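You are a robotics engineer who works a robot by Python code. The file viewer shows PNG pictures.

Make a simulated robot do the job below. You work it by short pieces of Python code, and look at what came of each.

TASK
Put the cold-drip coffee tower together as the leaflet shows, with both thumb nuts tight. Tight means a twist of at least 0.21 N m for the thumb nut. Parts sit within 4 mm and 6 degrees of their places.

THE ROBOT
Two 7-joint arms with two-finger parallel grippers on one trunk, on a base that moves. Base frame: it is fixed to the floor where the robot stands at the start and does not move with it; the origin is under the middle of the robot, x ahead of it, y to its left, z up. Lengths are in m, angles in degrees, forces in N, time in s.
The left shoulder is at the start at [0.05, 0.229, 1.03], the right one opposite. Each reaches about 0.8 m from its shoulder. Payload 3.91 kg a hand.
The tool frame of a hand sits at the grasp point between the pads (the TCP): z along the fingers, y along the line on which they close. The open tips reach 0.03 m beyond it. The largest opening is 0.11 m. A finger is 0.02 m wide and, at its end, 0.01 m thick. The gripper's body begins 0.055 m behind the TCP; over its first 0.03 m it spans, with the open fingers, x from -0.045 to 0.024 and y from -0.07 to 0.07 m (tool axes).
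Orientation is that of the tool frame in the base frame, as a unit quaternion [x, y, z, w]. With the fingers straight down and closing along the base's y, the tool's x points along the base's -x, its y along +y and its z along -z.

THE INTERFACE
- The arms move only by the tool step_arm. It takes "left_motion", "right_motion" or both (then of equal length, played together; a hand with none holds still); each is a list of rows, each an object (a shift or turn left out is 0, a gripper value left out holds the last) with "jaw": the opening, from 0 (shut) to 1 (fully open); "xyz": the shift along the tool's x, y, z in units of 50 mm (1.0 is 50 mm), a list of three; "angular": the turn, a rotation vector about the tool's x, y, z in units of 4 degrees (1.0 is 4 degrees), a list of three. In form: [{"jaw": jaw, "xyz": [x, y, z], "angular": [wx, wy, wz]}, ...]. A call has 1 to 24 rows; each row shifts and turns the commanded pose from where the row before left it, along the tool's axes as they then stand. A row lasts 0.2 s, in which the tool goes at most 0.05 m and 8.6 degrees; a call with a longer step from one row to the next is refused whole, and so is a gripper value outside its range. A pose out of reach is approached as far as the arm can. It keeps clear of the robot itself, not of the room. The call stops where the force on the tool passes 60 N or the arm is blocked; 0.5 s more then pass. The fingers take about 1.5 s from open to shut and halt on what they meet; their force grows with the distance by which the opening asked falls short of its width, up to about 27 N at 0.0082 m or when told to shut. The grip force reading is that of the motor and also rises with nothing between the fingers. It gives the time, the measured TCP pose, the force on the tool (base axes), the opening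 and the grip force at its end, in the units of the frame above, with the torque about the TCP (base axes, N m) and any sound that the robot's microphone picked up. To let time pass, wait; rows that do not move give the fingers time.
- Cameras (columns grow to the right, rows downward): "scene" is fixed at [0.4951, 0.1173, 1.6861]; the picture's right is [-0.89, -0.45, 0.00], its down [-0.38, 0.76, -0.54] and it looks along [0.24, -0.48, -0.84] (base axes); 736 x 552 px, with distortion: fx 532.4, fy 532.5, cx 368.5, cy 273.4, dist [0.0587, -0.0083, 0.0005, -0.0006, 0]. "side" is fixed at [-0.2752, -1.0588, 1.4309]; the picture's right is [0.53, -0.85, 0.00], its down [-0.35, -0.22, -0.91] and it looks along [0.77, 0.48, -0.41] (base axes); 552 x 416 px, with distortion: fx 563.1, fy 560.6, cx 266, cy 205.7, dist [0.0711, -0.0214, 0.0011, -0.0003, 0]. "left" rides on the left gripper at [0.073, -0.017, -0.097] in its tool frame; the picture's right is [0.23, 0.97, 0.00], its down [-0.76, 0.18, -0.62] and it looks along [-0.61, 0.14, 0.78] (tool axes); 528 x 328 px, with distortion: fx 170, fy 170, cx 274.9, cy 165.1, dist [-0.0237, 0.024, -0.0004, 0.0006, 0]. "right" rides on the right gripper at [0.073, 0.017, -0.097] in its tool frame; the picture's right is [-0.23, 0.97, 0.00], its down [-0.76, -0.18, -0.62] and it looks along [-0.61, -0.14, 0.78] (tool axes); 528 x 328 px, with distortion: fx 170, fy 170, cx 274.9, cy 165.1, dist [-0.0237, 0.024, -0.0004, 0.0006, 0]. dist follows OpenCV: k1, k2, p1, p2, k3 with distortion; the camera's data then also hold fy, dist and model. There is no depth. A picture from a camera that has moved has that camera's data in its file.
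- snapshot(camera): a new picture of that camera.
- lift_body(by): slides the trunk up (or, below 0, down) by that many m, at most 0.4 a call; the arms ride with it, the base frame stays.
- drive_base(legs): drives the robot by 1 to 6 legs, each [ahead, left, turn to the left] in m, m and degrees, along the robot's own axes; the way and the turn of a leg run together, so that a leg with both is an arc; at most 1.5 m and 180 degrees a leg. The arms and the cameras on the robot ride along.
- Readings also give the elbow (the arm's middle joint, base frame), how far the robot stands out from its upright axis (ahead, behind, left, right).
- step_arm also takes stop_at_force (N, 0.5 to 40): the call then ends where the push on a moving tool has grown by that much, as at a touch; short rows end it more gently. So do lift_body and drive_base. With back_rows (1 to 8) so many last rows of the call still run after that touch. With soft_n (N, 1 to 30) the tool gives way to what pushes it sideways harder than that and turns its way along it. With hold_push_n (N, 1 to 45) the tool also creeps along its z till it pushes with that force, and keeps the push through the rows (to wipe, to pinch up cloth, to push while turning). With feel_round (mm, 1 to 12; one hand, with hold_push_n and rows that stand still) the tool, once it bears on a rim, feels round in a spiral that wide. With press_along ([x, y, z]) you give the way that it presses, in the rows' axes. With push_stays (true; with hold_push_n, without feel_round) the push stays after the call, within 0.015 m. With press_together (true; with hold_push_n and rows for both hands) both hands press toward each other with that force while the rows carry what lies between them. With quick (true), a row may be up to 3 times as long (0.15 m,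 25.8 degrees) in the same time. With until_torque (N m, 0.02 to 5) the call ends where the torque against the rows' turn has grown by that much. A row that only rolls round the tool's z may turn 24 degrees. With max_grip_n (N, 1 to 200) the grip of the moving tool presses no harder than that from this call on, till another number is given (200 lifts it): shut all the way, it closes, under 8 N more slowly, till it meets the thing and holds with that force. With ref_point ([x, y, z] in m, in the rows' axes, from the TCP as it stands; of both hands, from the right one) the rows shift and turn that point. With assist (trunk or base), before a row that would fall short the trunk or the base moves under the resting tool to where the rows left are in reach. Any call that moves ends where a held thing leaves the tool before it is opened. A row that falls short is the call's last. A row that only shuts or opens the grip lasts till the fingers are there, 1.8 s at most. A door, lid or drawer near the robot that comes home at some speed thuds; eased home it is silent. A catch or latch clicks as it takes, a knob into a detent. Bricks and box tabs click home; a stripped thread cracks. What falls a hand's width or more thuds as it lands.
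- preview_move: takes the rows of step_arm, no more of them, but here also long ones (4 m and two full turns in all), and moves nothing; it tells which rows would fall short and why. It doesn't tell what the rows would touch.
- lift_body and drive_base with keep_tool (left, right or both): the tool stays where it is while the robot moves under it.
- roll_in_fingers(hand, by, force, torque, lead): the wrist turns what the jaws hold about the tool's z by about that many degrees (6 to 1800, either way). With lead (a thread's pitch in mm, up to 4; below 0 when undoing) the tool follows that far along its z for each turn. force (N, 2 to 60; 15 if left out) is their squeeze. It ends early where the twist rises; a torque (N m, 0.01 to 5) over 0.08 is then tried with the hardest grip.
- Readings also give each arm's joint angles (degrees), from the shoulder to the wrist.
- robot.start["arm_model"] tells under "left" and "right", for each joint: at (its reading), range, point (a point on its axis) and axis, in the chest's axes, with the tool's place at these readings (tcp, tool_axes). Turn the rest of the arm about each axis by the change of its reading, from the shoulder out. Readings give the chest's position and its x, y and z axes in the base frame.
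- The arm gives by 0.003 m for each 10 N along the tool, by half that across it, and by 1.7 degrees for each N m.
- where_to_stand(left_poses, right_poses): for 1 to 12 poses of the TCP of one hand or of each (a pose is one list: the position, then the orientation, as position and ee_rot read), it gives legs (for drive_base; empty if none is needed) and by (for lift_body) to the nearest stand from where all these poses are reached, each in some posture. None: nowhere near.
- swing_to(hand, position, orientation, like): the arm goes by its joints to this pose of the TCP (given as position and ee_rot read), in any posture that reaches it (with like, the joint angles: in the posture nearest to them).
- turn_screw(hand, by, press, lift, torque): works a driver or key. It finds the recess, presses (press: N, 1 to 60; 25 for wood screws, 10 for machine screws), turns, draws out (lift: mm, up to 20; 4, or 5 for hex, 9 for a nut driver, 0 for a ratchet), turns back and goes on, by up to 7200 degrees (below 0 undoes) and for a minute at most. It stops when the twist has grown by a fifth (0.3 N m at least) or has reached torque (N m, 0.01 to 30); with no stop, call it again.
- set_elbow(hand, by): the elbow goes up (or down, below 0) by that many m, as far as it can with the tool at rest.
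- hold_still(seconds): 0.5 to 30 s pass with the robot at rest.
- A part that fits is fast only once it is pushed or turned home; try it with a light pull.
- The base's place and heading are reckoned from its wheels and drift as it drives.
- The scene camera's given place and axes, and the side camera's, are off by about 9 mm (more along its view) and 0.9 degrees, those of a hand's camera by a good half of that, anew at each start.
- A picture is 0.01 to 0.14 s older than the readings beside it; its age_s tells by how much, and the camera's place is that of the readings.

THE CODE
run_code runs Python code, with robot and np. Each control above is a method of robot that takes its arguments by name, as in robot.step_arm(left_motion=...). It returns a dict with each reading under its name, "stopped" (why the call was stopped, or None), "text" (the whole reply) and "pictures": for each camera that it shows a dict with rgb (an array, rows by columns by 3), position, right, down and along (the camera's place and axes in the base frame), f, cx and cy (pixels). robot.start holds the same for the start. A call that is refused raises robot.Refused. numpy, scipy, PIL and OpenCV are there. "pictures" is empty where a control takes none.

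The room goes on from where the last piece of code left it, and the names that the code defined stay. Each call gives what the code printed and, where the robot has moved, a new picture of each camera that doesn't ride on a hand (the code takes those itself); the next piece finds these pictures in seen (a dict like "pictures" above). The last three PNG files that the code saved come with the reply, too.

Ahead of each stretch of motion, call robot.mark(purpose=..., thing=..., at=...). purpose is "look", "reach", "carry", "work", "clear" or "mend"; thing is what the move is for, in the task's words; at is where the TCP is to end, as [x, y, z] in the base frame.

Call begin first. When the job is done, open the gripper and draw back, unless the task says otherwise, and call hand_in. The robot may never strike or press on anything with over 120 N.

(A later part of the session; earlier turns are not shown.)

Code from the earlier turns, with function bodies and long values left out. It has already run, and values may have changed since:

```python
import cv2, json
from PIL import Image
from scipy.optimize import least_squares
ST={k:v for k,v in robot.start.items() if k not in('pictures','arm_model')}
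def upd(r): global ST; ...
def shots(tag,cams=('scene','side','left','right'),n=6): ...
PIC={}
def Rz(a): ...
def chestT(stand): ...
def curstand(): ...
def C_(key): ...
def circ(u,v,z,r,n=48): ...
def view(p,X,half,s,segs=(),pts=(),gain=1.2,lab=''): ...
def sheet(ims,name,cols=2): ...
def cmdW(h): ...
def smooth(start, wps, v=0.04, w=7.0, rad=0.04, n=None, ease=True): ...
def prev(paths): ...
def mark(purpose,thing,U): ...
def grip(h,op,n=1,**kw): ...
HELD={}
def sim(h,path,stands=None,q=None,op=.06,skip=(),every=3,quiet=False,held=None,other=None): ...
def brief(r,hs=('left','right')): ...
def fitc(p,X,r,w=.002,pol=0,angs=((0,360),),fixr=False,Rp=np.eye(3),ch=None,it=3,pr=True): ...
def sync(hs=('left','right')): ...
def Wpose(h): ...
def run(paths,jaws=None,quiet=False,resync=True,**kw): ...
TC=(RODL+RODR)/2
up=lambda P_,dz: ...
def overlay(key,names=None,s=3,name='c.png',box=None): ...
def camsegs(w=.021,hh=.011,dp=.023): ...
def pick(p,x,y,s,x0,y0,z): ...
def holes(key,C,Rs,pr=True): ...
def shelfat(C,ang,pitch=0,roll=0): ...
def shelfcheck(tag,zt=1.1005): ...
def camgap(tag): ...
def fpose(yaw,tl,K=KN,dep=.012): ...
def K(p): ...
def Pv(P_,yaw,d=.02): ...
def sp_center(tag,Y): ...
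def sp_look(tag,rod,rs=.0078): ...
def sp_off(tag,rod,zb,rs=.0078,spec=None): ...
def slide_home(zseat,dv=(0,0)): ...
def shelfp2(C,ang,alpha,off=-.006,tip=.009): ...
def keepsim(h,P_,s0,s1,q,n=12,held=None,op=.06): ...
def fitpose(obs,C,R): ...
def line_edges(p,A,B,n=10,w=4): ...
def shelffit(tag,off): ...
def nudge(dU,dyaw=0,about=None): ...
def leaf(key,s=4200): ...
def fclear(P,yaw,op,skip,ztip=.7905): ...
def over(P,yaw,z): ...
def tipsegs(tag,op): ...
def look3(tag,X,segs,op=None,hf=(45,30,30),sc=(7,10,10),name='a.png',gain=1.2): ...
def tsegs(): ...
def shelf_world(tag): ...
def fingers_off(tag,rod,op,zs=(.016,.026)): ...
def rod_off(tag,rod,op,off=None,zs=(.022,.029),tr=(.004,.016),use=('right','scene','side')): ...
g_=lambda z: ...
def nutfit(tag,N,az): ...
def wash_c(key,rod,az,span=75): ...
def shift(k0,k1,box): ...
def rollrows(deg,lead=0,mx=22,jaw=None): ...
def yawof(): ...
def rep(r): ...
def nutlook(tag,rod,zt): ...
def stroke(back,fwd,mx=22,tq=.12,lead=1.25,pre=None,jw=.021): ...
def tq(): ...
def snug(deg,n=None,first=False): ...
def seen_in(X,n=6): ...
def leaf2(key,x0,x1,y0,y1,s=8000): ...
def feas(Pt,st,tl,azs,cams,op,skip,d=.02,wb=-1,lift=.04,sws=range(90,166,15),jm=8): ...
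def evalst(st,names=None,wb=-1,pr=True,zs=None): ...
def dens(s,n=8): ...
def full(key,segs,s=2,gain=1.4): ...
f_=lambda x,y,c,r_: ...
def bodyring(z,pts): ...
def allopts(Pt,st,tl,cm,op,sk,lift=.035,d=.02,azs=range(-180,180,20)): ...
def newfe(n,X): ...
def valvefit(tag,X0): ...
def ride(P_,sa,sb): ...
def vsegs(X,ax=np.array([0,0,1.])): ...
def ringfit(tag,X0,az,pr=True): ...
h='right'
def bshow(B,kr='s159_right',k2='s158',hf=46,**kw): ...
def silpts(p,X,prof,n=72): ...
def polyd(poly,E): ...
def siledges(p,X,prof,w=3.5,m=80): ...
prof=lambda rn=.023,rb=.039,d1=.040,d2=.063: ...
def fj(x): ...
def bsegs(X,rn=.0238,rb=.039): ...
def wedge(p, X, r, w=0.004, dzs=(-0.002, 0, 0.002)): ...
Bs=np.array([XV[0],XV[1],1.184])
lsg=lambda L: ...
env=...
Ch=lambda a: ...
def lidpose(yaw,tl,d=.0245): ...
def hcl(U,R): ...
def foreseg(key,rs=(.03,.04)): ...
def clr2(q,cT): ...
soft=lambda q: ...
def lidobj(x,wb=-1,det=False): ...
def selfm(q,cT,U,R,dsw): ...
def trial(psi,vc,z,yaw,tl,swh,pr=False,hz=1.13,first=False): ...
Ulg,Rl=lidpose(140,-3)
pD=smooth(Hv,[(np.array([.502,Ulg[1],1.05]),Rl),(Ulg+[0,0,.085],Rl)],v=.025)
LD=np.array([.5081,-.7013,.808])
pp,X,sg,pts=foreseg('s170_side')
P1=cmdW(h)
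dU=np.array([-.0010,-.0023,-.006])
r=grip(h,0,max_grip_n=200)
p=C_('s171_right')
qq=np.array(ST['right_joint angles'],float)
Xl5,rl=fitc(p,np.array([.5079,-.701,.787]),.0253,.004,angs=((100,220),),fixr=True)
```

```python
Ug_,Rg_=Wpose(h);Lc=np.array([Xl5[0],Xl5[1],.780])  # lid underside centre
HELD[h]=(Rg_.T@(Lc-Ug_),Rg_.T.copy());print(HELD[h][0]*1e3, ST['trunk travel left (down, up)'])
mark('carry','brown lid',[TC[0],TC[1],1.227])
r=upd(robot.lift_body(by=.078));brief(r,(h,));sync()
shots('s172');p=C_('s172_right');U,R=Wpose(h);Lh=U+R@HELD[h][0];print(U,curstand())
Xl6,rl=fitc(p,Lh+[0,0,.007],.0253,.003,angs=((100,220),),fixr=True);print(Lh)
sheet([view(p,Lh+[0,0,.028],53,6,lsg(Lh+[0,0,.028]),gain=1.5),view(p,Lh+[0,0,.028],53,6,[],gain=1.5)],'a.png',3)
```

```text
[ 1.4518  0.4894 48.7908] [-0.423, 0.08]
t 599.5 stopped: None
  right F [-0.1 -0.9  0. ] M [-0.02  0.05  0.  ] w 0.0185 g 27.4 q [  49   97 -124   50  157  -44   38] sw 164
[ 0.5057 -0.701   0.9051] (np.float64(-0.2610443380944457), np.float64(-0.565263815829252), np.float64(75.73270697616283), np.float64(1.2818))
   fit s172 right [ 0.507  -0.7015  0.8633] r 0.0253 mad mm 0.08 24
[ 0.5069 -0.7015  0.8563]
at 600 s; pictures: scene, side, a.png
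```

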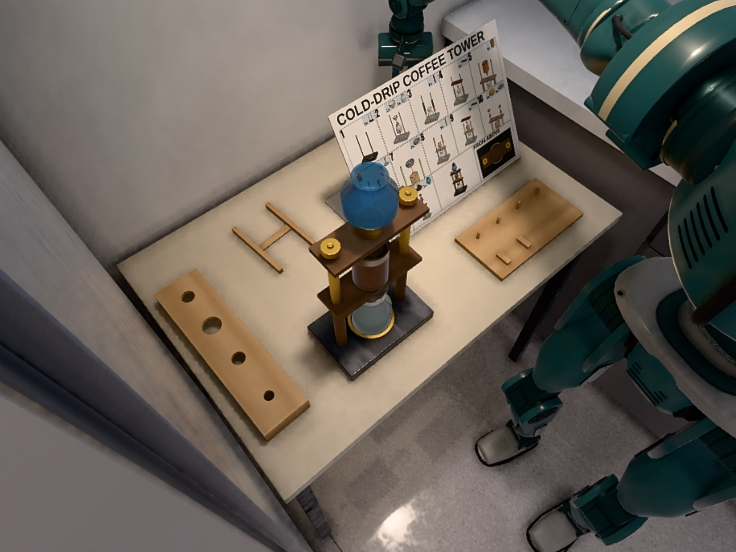

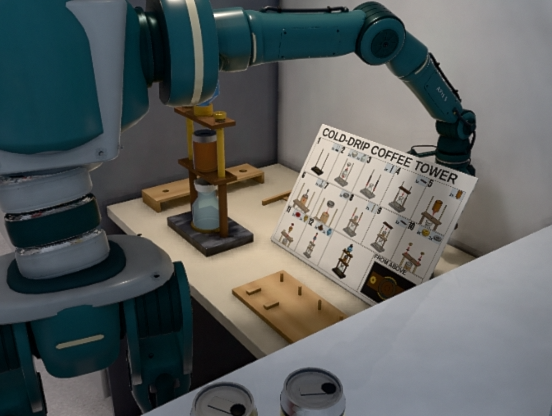

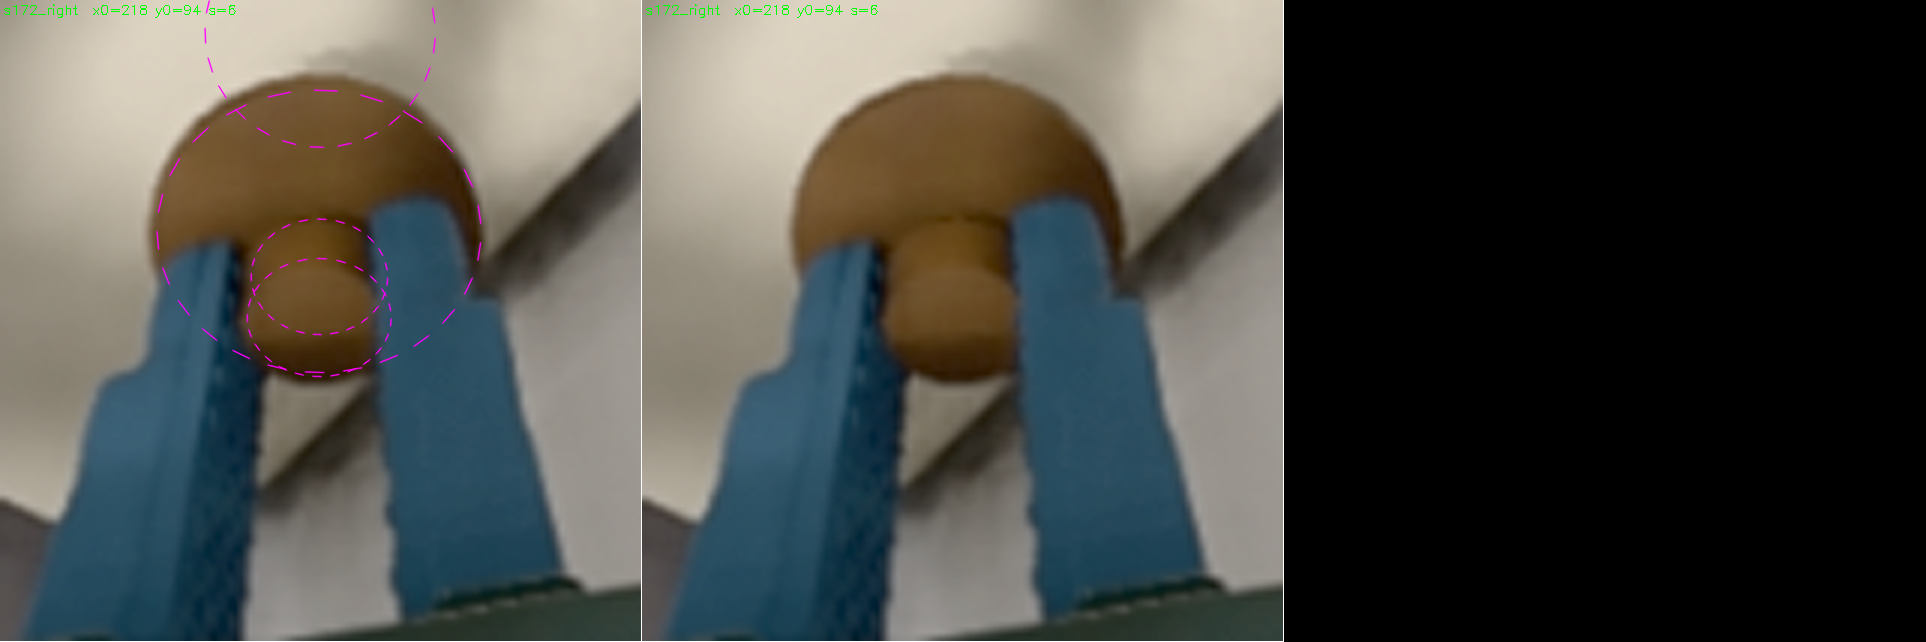

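```python
P1=cmdW(h);Rq=P1[1]
hl=np.vstack([circ(0,0,d,r_,16) for d,r_ in ((0,.02),(.004,.0255),(.009,.0255))])
Rt=Rz(np.radians(110))@Rg_;Lt=np.array([.1452,-.2887,1.184+.016]);Ut=Lt-Rt@HELD[h][0]
wps=[(np.array([.506,-.700,1.02]),Rq),(np.array([.495,-.69,1.125]),Rq),(np.array([.40,-.56,1.20]),Rz(np.radians(30))@Rq),(np.array([.23,-.375,1.265]),Rz(np.radians(85))@Rq),(Ut+[0,0,.018],Rt),(Ut,Rt)]
pE=smooth(P1,wps,v=.034,rad=.028)
qE=sim(h,pE,op=.0185,every=1,skip=('lid',),held=hl);print(Ut,len(pE))
prev({h:pE})
```

```text
0 [ 0.506 -0.701  0.924] [  50  101 -120   53  148  -46   42] sw 158 err 0.0 (0.04, 'wall') (0.021, 'leaflet') (0.049, 'wall') 0.338
   1 [ 0.506 -0.701  0.957] [  48  106 -111   57  140  -49   47] sw 151 err 0.0 (0.039, 'wall') (0.022, 'leaflet') (0.049, 'wall') 0.338
   2 [ 0.506 -0.7    0.991] [  46  110 -104   60  135  -53   49] sw 146 err 0.0 (0.038, 'wall') (0.023, 'wall') (0.049, 'wall') 0.338
   3 [ 0.505 -0.699  1.025] [ 44 114 -98  63 132 -56  51] sw 143 err 0.0 (0.038, 'wall') (0.024, 'wall') (0.05, 'wall') 0.338
   4 [ 0.502 -0.696  1.058] [ 42 118 -92  65 130 -60  52] sw 140 err 0.0 (0.041, 'wall') (0.027, 'wall') (0.053, 'wall') 0.338
   5 [ 0.499 -0.693  1.091] [ 40 122 -87  67 130 -63  53] sw 138 err 0.0 (0.044, 'wall') (0.03, 'wall') (0.056, 'wall') 0.338
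   6 [ 0.492 -0.686  1.123] [ 38 125 -83  70 129 -66  54] sw 136 err 0.0 (0.05, 'wall') (0.037, 'wall') (0.062, 'wall') 0.338
   7 [ 0.476 -0.663  1.14 ] [ 37 129 -79  77 128 -67  54] sw 135 err 0.0 (0.066, 'wall') (0.057, 'wall') (0.072, 'leaflet') 0.338
   8 [ 0.458 -0.639  1.155] [ 36 132 -75  83 126 -67  54] sw 133 err 0.0 (0.083, 'wall') (0.077, 'wall') (0.074, 'leaflet') 0.338
   9 [ 0.44  -0.614  1.169] [ 35 134 -70  89 126 -68  53] sw 132 err 0.0 (0.1, 'wall') (0.095, 'wall') (0.078, 'leaflet') 0.338
   10 [ 0.422 -0.589  1.183] [ 34 136 -66  93 125 -69  53] sw 130 err 0.0 (0.117, 'wall') (0.109, 'leaflet') (0.088, 'leaflet') 0.338
   11 [ 0.403 -0.565  1.197] [ 34 137 -61  97 124 -70  52] sw 129 err 0.0 (0.134, 'wall') (0.122, 'leaflet') (0.102, 'leaflet') 0.338
   12 [ 0.382 -0.541  1.207] [ 34 138 -57 102 124 -72  51] sw 127 err 0.0 (0.154, 'wall') (0.132, 'leaflet') (0.113, 'leaflet') 0.338
   13 [ 0.361 -0.518  1.215] [ 34 138 -53 106 123 -73  50] sw 125 err 0.0 (0.174, 'wall') (0.143, 'leaflet') (0.124, 'leaflet') 0.338
   14 [ 0.34  -0.494  1.223] [ 34 138 -48 109 123 -75  49] sw 123 err 0.0 (0.195, 'wall') (0.154, 'leaflet') (0.136, 'leaflet') 0.338
   15 [ 0.318 -0.471  1.231] [ 34 137 -42 112 123 -76  48] sw 121 err 0.0 (0.198, 'self') (0.168, 'leaflet') (0.15, 'leaflet') 0.338
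   16 [ 0.297 -0.448  1.239] [ 32 135 -36 114 124 -78  47] sw 120 err 0.0 (0.203, 'self') (0.158, 'blueT') (0.155, 'blueT') 0.338
   17 [ 0.275 -0.424  1.248] [ 30 133 -30 115 124 -79  46] sw 119 err 0.0 (0.203, 'blueT') (0.132, 'blueT') (0.125, 'blueT') 0.338
   18 [ 0.254 -0.401  1.256] [ 26 132 -22 116 125 -81  44] sw 118 err 0.0 (0.193, 'blueT') (0.106, 'blueT') (0.096, 'blueT') 0.338
   19 [ 0.232 -0.378  1.263] [ 21 130 -14 116 126 -82  43] sw 117 err 0.0 (0.186, 'blueT') (0.082, 'blueT') (0.069, 'blueT') 0.338
   20 [ 0.209 -0.354  1.265] [ 15 129  -6 116 127 -81  42] sw 118 err 0.0 (0.178, 'blueT') (0.06, 'blueT') (0.045, 'blueT') 0.338
   21 [ 0.186 -0.331  1.266] [  8 130   3 116 128 -80  39] sw 120 err 0.0 (0.173, 'blueT') (0.051, 'blueT') (0.032, 'blueT') 0.338
   22 [ 0.162 -0.307  1.266] [  0 131  10 115 130 -79  37] sw 123 err 0.0 (0.172, 'blueT') (0.051, 'blueT') (0.031, 'blueT') 0.338
   23 [ 0.146 -0.29   1.261] [ -5 133  15 115 130 -76  34] sw 125 err 0.0 (0.166, 'blueT') (0.045, 'blueT') (0.025, 'blueT') 0.338
   24 [ 0.145 -0.29   1.249] [ -6 133  14 116 129 -75  35] sw 125 err 0.0 (0.155, 'blueT') (0.033, 'blueT') (0.013, 'blueT') 0.338
  worst arm (0.038, 'wall') hand (0.021, 'leaflet') held (0.013, 'blueT') arms 0.338 err 0.0 end [ -6 133  14 116 129 -75  35] sw 125
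[ 0.1452 -0.29    1.2488] 25
every row is in reach
at 600 s; pictures: scene, side
```

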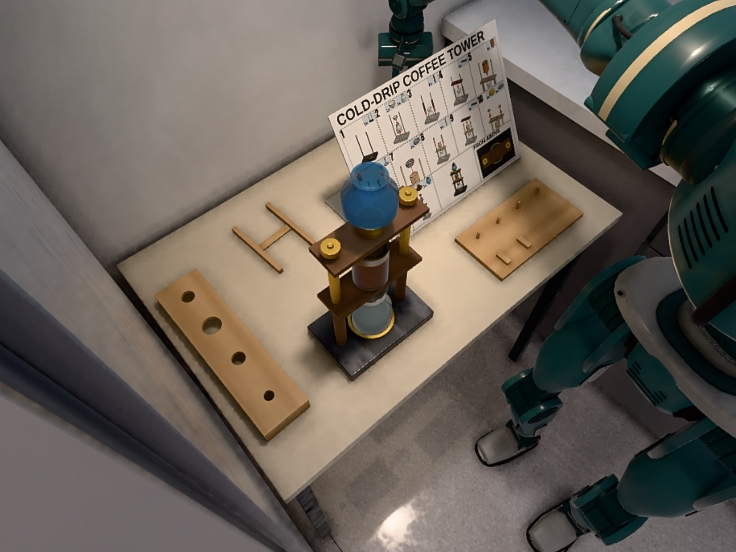

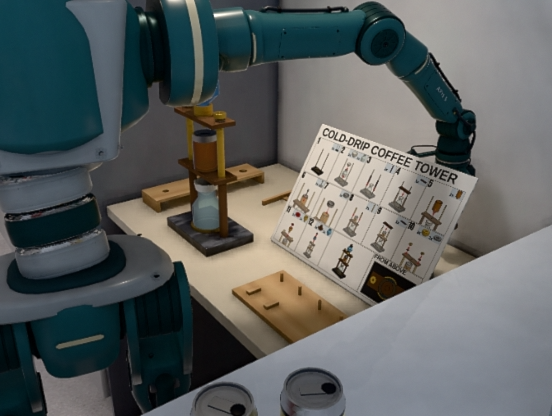

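```python
pE=smooth(P1,wps,v=.034,rad=.028,n=24)
mark('carry','brown lid',Ut-[0,0,.02])
r=run({h:pE},resync=False)
shots('s173');U,R=Wpose(h);Lh=U+R@HELD[h][0];print(Lh)
lsg2=lambda L:[circ(L[0],L[1],L[2]+.009,.0253),circ(L[0],L[1],L[2]+.005,.0253),circ(L[0],L[1],L[2]+.028,.010)]
sg=bsegs(Bs)[:4]+lsg2(Lh)
sheet([view(C_('s173_right'),Bs-[0,0,.01],64,5,sg,gain=1.3),view(C_('s173_scene'),Bs,46,7,sg,gain=1.5),view(C_('s173_scene'),Bs,46,7,[],gain=1.5)],'a.png',3)
overlay('s173_right',s=3,name='b.png')
```

```text
right at [ 0.1452 -0.2908  1.2502] track err mm [-0.  -0.8  1.4] deg [-0.03  0.21  0.12]
t 604.9 stopped: None
  right F [-0.1  0.1 -0.5] M [-0.02  0.    0.01] w 0.0185 g 27.3 q [ -7 129  17 116 127 -78  37] sw 120
[ 0.145  -0.2895  1.2014]
at 605 s; pictures: scene, side, a.png, b.png
```

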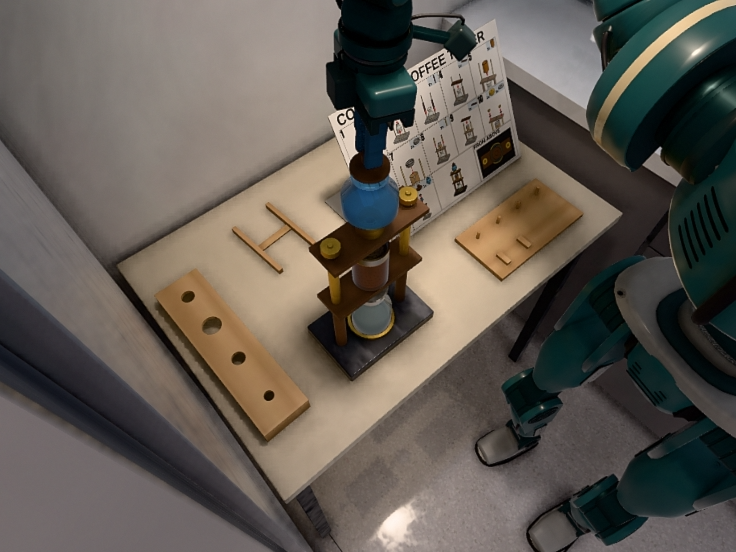

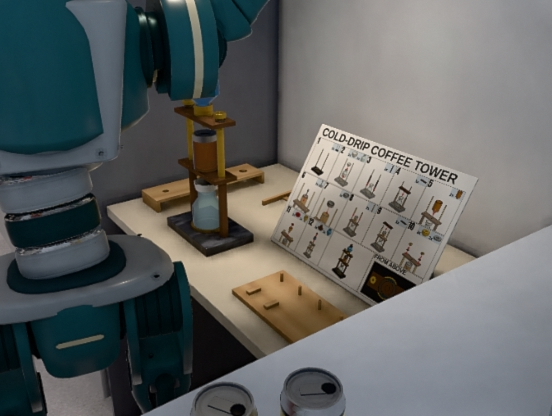

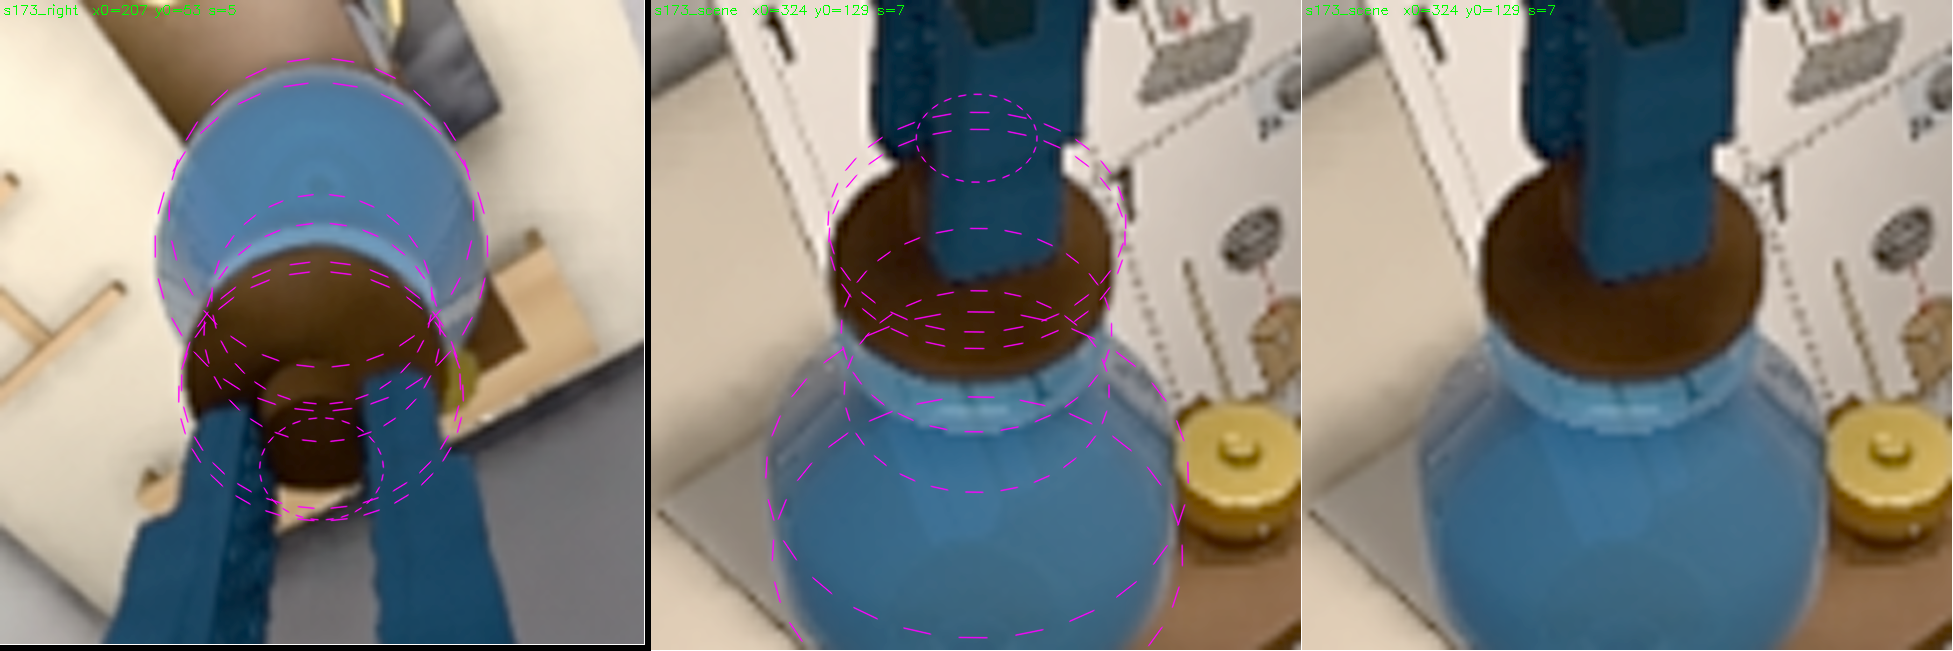

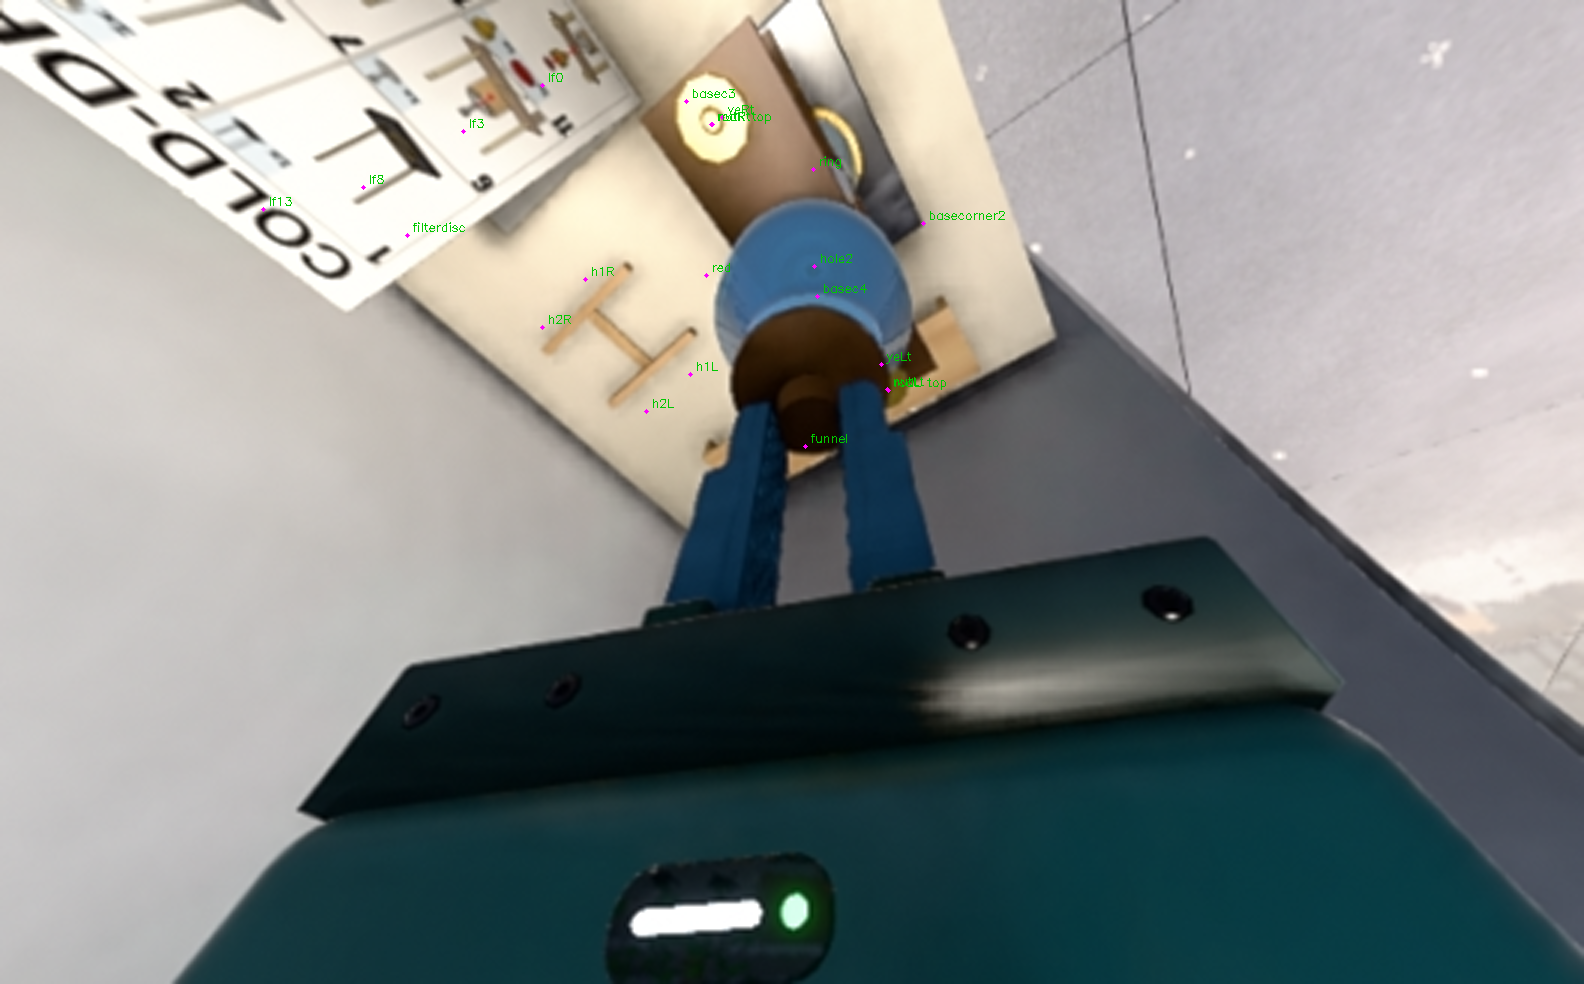

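```python
def cropk(key,x0,y0,w,hh,s,g=1.8):
    im=cv2.resize(PIC[key]['rgb'][y0:y0+hh,x0:x0+w],None,fx=s,fy=s,interpolation=cv2.INTER_CUBIC);im=np.clip(255*(im/255.)**(1/g),0,255).astype(np.uint8);cv2.putText(im,f'{key} x0={x0} y0={y0} s={s}',(3,14),0,.45,(0,255,0),1);return im
sheet([cropk('s172_right',232,90,80,80,8),cropk('s173_right',232,90,80,80,8,2.2),cropk('s173_scene',343,140,54,54,12,2.2)],'a.png',3)
```

```text
at 605 s; pictures: a.png
```

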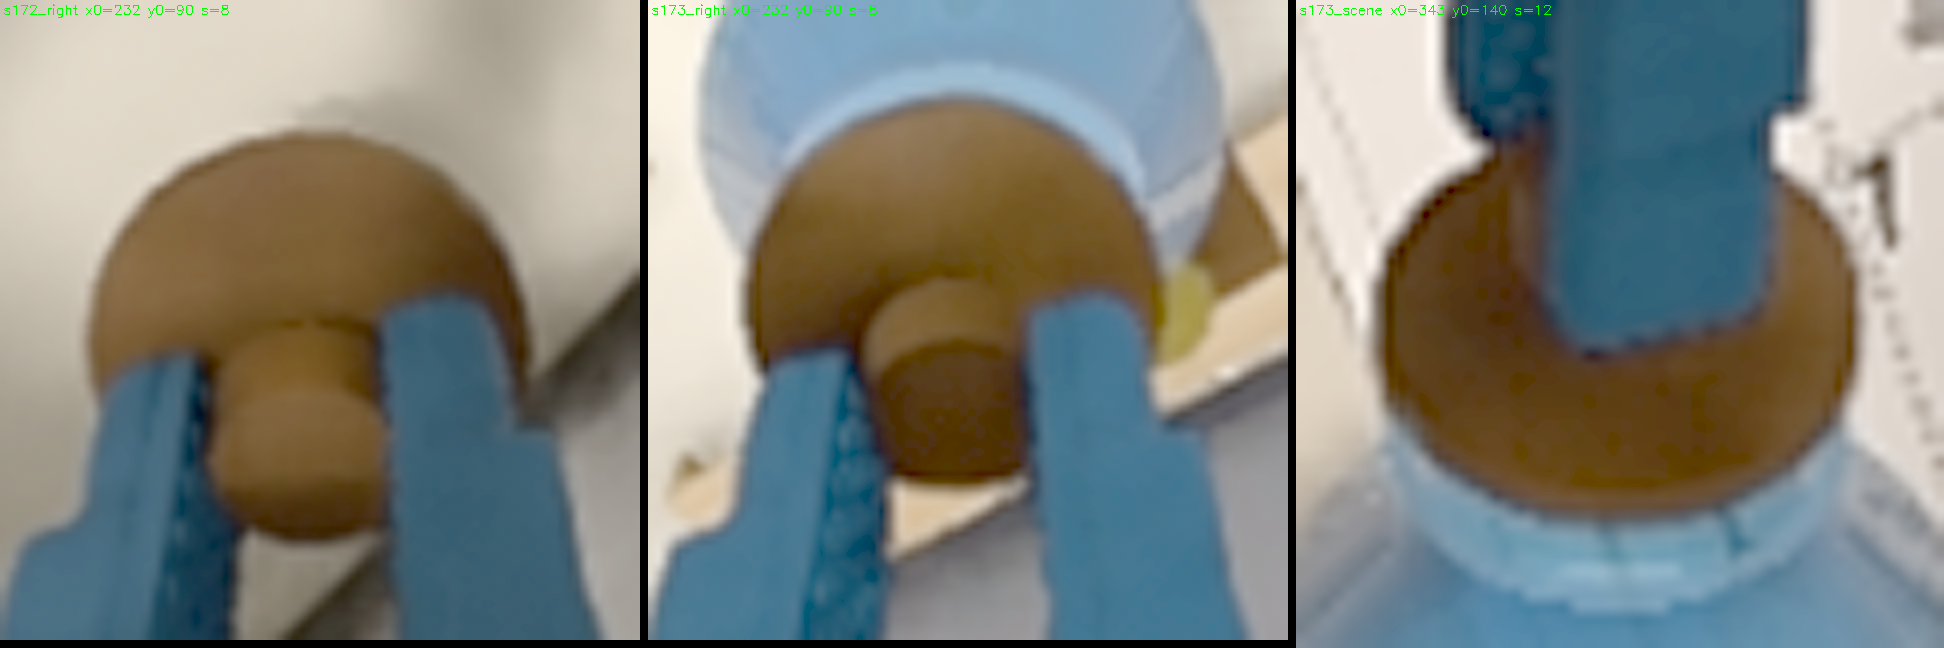

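```python
ph=C_('s173_right');ps=C_('s173_scene')
def latoff(p,X,X0):
    d=X0-p['position'];n=np.array([d[1],-d[0],0]);n/=np.linalg.norm(n);return n[:2],float((X-X0)@n)
az_h=np.degrees(np.arctan2(*(ph['position']-Bs)[1::-1]));az_s=np.degrees(np.arctan2(*(ps['position']-Bs)[1::-1]));print(az_h,az_s)
for z in(1.199,1.201,1.203):
    a,ra=fitc(ph,np.array([.145,-.2895,z]),.0253,.003,angs=((az_h-85,az_h+80),),ch=(.3,0,-1))
    b,rb=fitc(ps,np.array([.145,-.2895,z]),.0253,.003,angs=((az_s-140,az_s-70),(az_s+70,az_s+140)))
    b2,rb=fitc(ps,np.array([.145,-.2895,z-.004]),.0253,.003,angs=((az_s-90,az_s+90),),ch=(.3,0,-1))
print('reservoir')
c1,r1=fitc(ph,Bs,.0238,.002,angs=((az_h-50,az_h+50),),fixr=True)
c2,r2=fitc(C_('s167_scene'),Bs,.0238,.002)
c3,r3=fitc(ps,Bs,.0238,.002,angs=((az_s-75,az_s+75),),fixr=True)
E=siledges(ph,Bs,[(.038,.039),(.062,.039)]);E=E[E[:,1]<112]
s=least_squares(lambda x:polyd(silpts(ph,[x[0],x[1],1.184],[(.038,x[2]),(.062,x[2])]),E[:,:2]),[*Bs[:2],.039],loss='cauchy',f_scale=.3,x_scale=.001,diff_step=1e-3);print('belly hand',s.x.round(4),len(E))
p6=C_('s166_right');E=siledges(p6,Bs,[(0,.0238),(.038,.039),(.062,.039)]);E=E[E[:,1]<125]
s6=least_squares(lambda x:polyd(silpts(p6,[x[0],x[1],1.184],[(.038,x[2]),(.062,x[2])]),E[:,:2]),[*Bs[:2],.039],loss='cauchy',f_scale=.3,x_scale=.001,diff_step=1e-3);print('belly hand s166',s6.x.round(4),len(E))
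c6,r6=fitc(p6,Bs,.0238,.002)
print('nutR',fitc(ph,np.array([.145,-.3592,1.098]),.0135,.003))
```

```text
-123.95570435438795 139.994167611721
   fit s173 right [ 0.1449 -0.291   1.199 ] r 0.024 mad mm 0.12 33
   fit s173 scene [ 0.1478 -0.2907  1.199 ] r 0.025 mad mm 0.17 27
   fit s173 scene [ 0.1469 -0.2898  1.195 ] r 0.0248 mad mm 0.13 36
   fit s173 right [ 0.1443 -0.2919  1.201 ] r 0.0236 mad mm 0.12 33
   fit s173 scene [ 0.1464 -0.2895  1.201 ] r 0.0249 mad mm 0.17 27
   fit s173 scene [ 0.1454 -0.2886  1.197 ] r 0.0247 mad mm 0.13 36
   fit s173 right [ 0.1437 -0.2928  1.203 ] r 0.0233 mad mm 0.12 33
   fit s173 scene [ 0.1449 -0.2883  1.203 ] r 0.0248 mad mm 0.17 27
   fit s173 scene [ 0.144  -0.2874  1.199 ] r 0.0246 mad mm 0.13 36
reservoir
   fit s173 right [ 0.1443 -0.2884  1.184 ] r 0.0238 mad mm 0.24 19
   fit s167 scene [ 0.1453 -0.2885  1.184 ] r 0.0239 mad mm 0.2 72
   fit s173 scene [ 0.1451 -0.2886  1.184 ] r 0.0238 mad mm 0.22 30
belly hand [ 0.1459 -0.2883  0.0387] 47
belly hand s166 [ 0.1445 -0.2867  0.0386] 27
   fit s166 right [ 0.1436 -0.2874  1.184 ] r 0.0239 mad mm 0.11 72
   fit s173 right [ 0.1443 -0.36    1.098 ] r 0.0134 mad mm 0.11 72
nutR (array([ 0.1443, -0.36  ,  1.098 ]), np.float64(0.013403945354674136))
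at 605 s; pictures: none, as the robot has not moved
```

```python
P1=cmdW(h);d0=np.array([-.0008,.0007,0])
path=[(P1[0]+d0+[0,0,-d],P1[1]) for d in (.0015,.004,.006,.0075,.009,.010,.011,.012,.013,.014,.015,.016)]
mark('carry','brown lid',path[6][0])
r=run({h:path},stop_at_force=2.5)
shots('s174')
sheet([cropk('s174_right',226,80,92,92,7,2.0),view(C_('s174_scene'),Bs,32,10,bsegs(Bs)[:2]+lsg2(Bs-[0,0,.005]),gain=1.8),view(C_('s174_scene'),Bs,32,10,[],gain=1.8)],'a.png',3)
```

```text
right at [ 0.1445 -0.2901  1.2389] track err mm [ 0.1 -0.8  6.1] deg [-0.02  0.23  0.09]
t 607.6 stopped: stopped in row 11 (right hand): the force on the tool changed by as much as was asked; the commanded pose now lies on the row's line, as far along as the tool got
  right F [-0.4 -0.2  0.1] M [-0.01 -0.01 -0.01] w 0.0185 g 26.7 q [ -8 129  17 117 126 -76  38] sw 121
  > stopped in row 11 (right hand): the force on the tool changed by as much as was asked; the commanded pose now lies on the row's line, as far along as the tool got
at 608 s; pictures: scene, side, a.png
```

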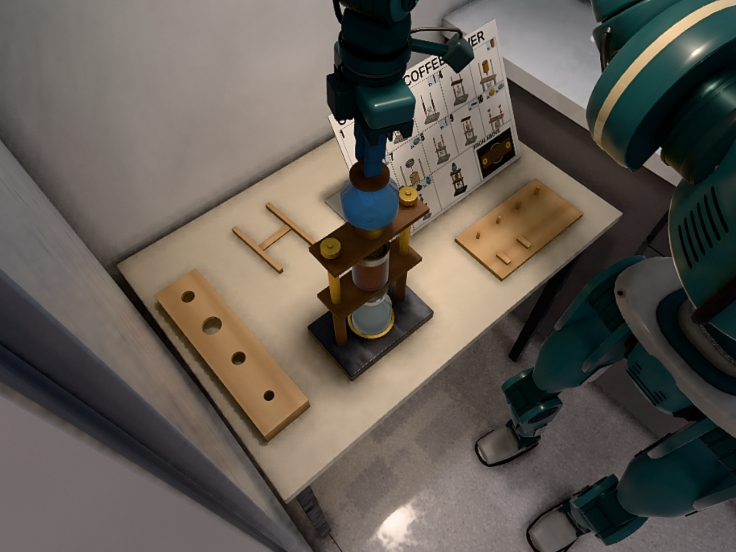

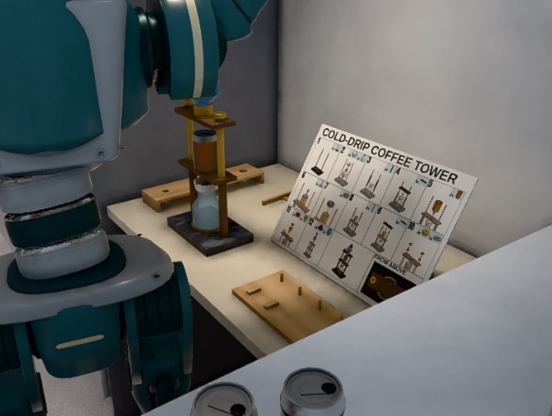

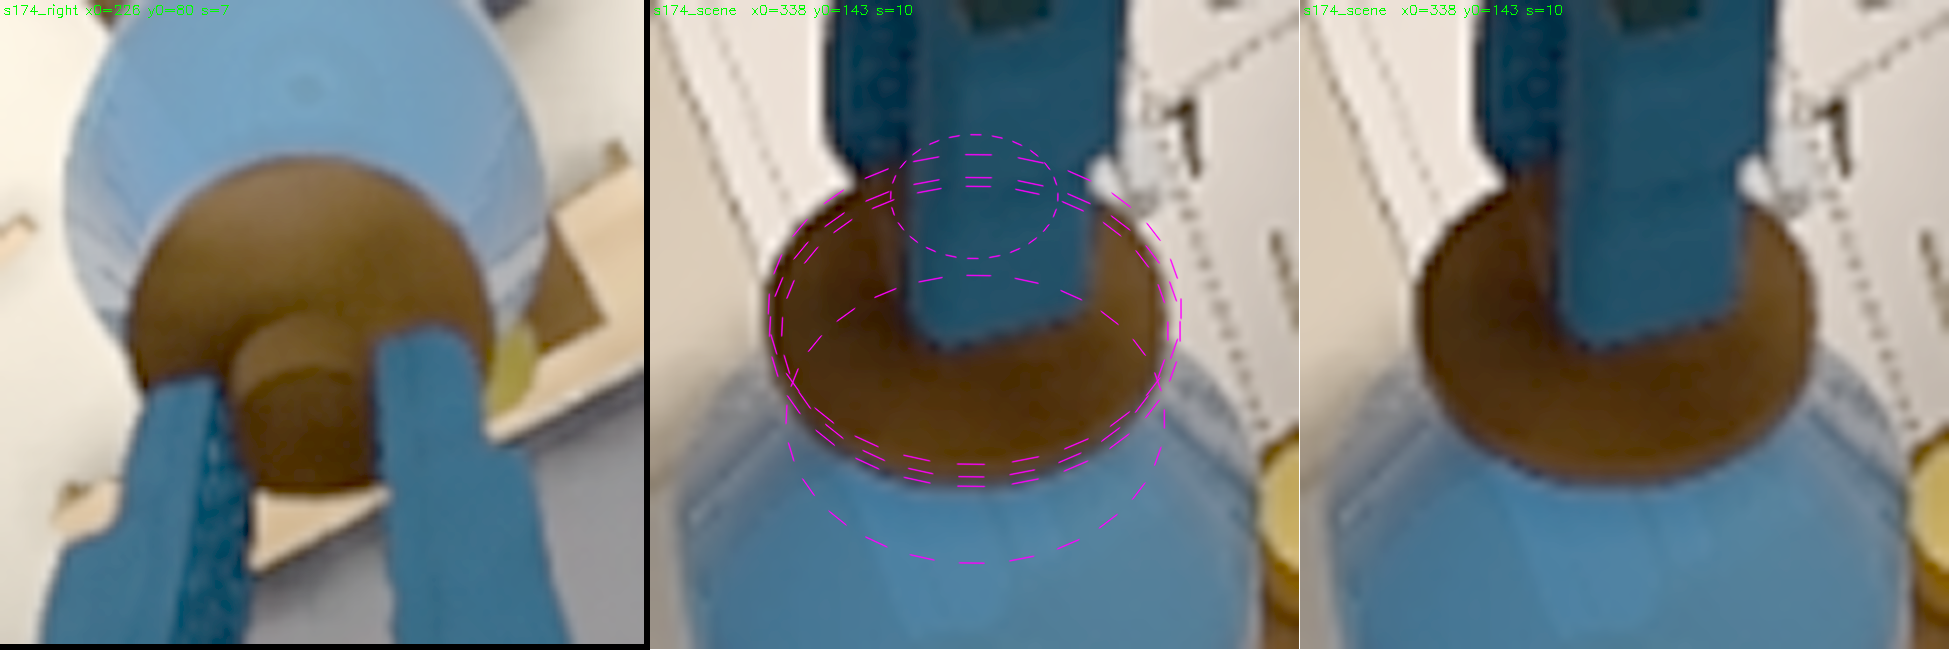

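```python
P1=cmdW(h)
Pend=(np.array([.29,-.44,1.27]),Rz(np.radians(-35))@P1[1])
pF=smooth(P1,[up(P1,.04),Pend],v=.035,rad=.02)
sim(h,pF,op=.05,every=2)
mark('clear','brown lid',Pend[0])
r=grip(h,.045)
shots('s175',('scene','right'))
r=run({h:pF},{h:.06})
shots('s176')
LT=Bs-[0,0,.005]
sheet([cropk('s175_right',226,80,92,92,7,2.0),view(C_('s176_scene'),Bs,32,10,bsegs(Bs)[:2]+lsg2(LT),gain=1.8),view(C_('s176_scene'),Bs,32,10,[],gain=1.8)],'a.png',3)
Image.fromarray(full('s176_right',[],s=3)).save('b.png')
sheet([view(C_('s176_scene'),np.array([TC[0],TC[1],1.02]),120,4,[],gain=1.5),view(C_('s176_side'),np.array([TC[0],TC[1],.98]),96,5,[],gain=1.5)],'c.png',2)
```

```text
1 [ 0.155 -0.301  1.278] [ -3 129  17 113 129 -83  37] sw 118 err 0.0 (0.184, 'blueT') (0.063, 'blueT')  0.338
   3 [ 0.199 -0.347  1.276] [ 13 122   4 115 123 -89  42] sw 109 err 0.0 (0.185, 'blueT') (0.061, 'blueT')  0.338
   5 [ 0.244 -0.392  1.273] [ 30 120 -14 114 119 -94  44] sw 102 err 0.0 (0.202, 'blueT') (0.09, 'blueT')  0.338
   7 [ 0.282 -0.432  1.27 ] [ 41 123 -27 112 118 -94  43] sw 102 err 0.0 (0.228, 'blueT') (0.135, 'blueT')  0.338
   8 [ 0.29 -0.44  1.27] [ 42 124 -30 111 118 -94  43] sw 102 err 0.0 (0.229, 'self') (0.145, 'blueT')  0.338
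  worst arm (0.162, 'blueT') hand (0.041, 'blueT') held (9, '') arms 0.338 err 0.0 end [ 42 124 -30 111 118 -94  43] sw 102
t 608.4 stopped: None
  right F [ 0.5  0.2 -0.8] M [-0.    0.01  0.  ] w 0.0443 g 0.1 q [ -8 129  17 117 125 -76  38] sw 121
right at [ 0.2903 -0.4413  1.2693] track err mm [ 0.3 -1.3 -0.7] deg [ 0.15  0.12 -0.29]
t 610.8 stopped: None
  right F [-0.5 -0.4 -0.9] M [0.01 0.04 0.02] w 0.0595 g 0.0 q [ 41 126 -30 111 118 -93  42] sw 103
at 611 s; pictures: scene, side, a.png, b.png, c.png
```

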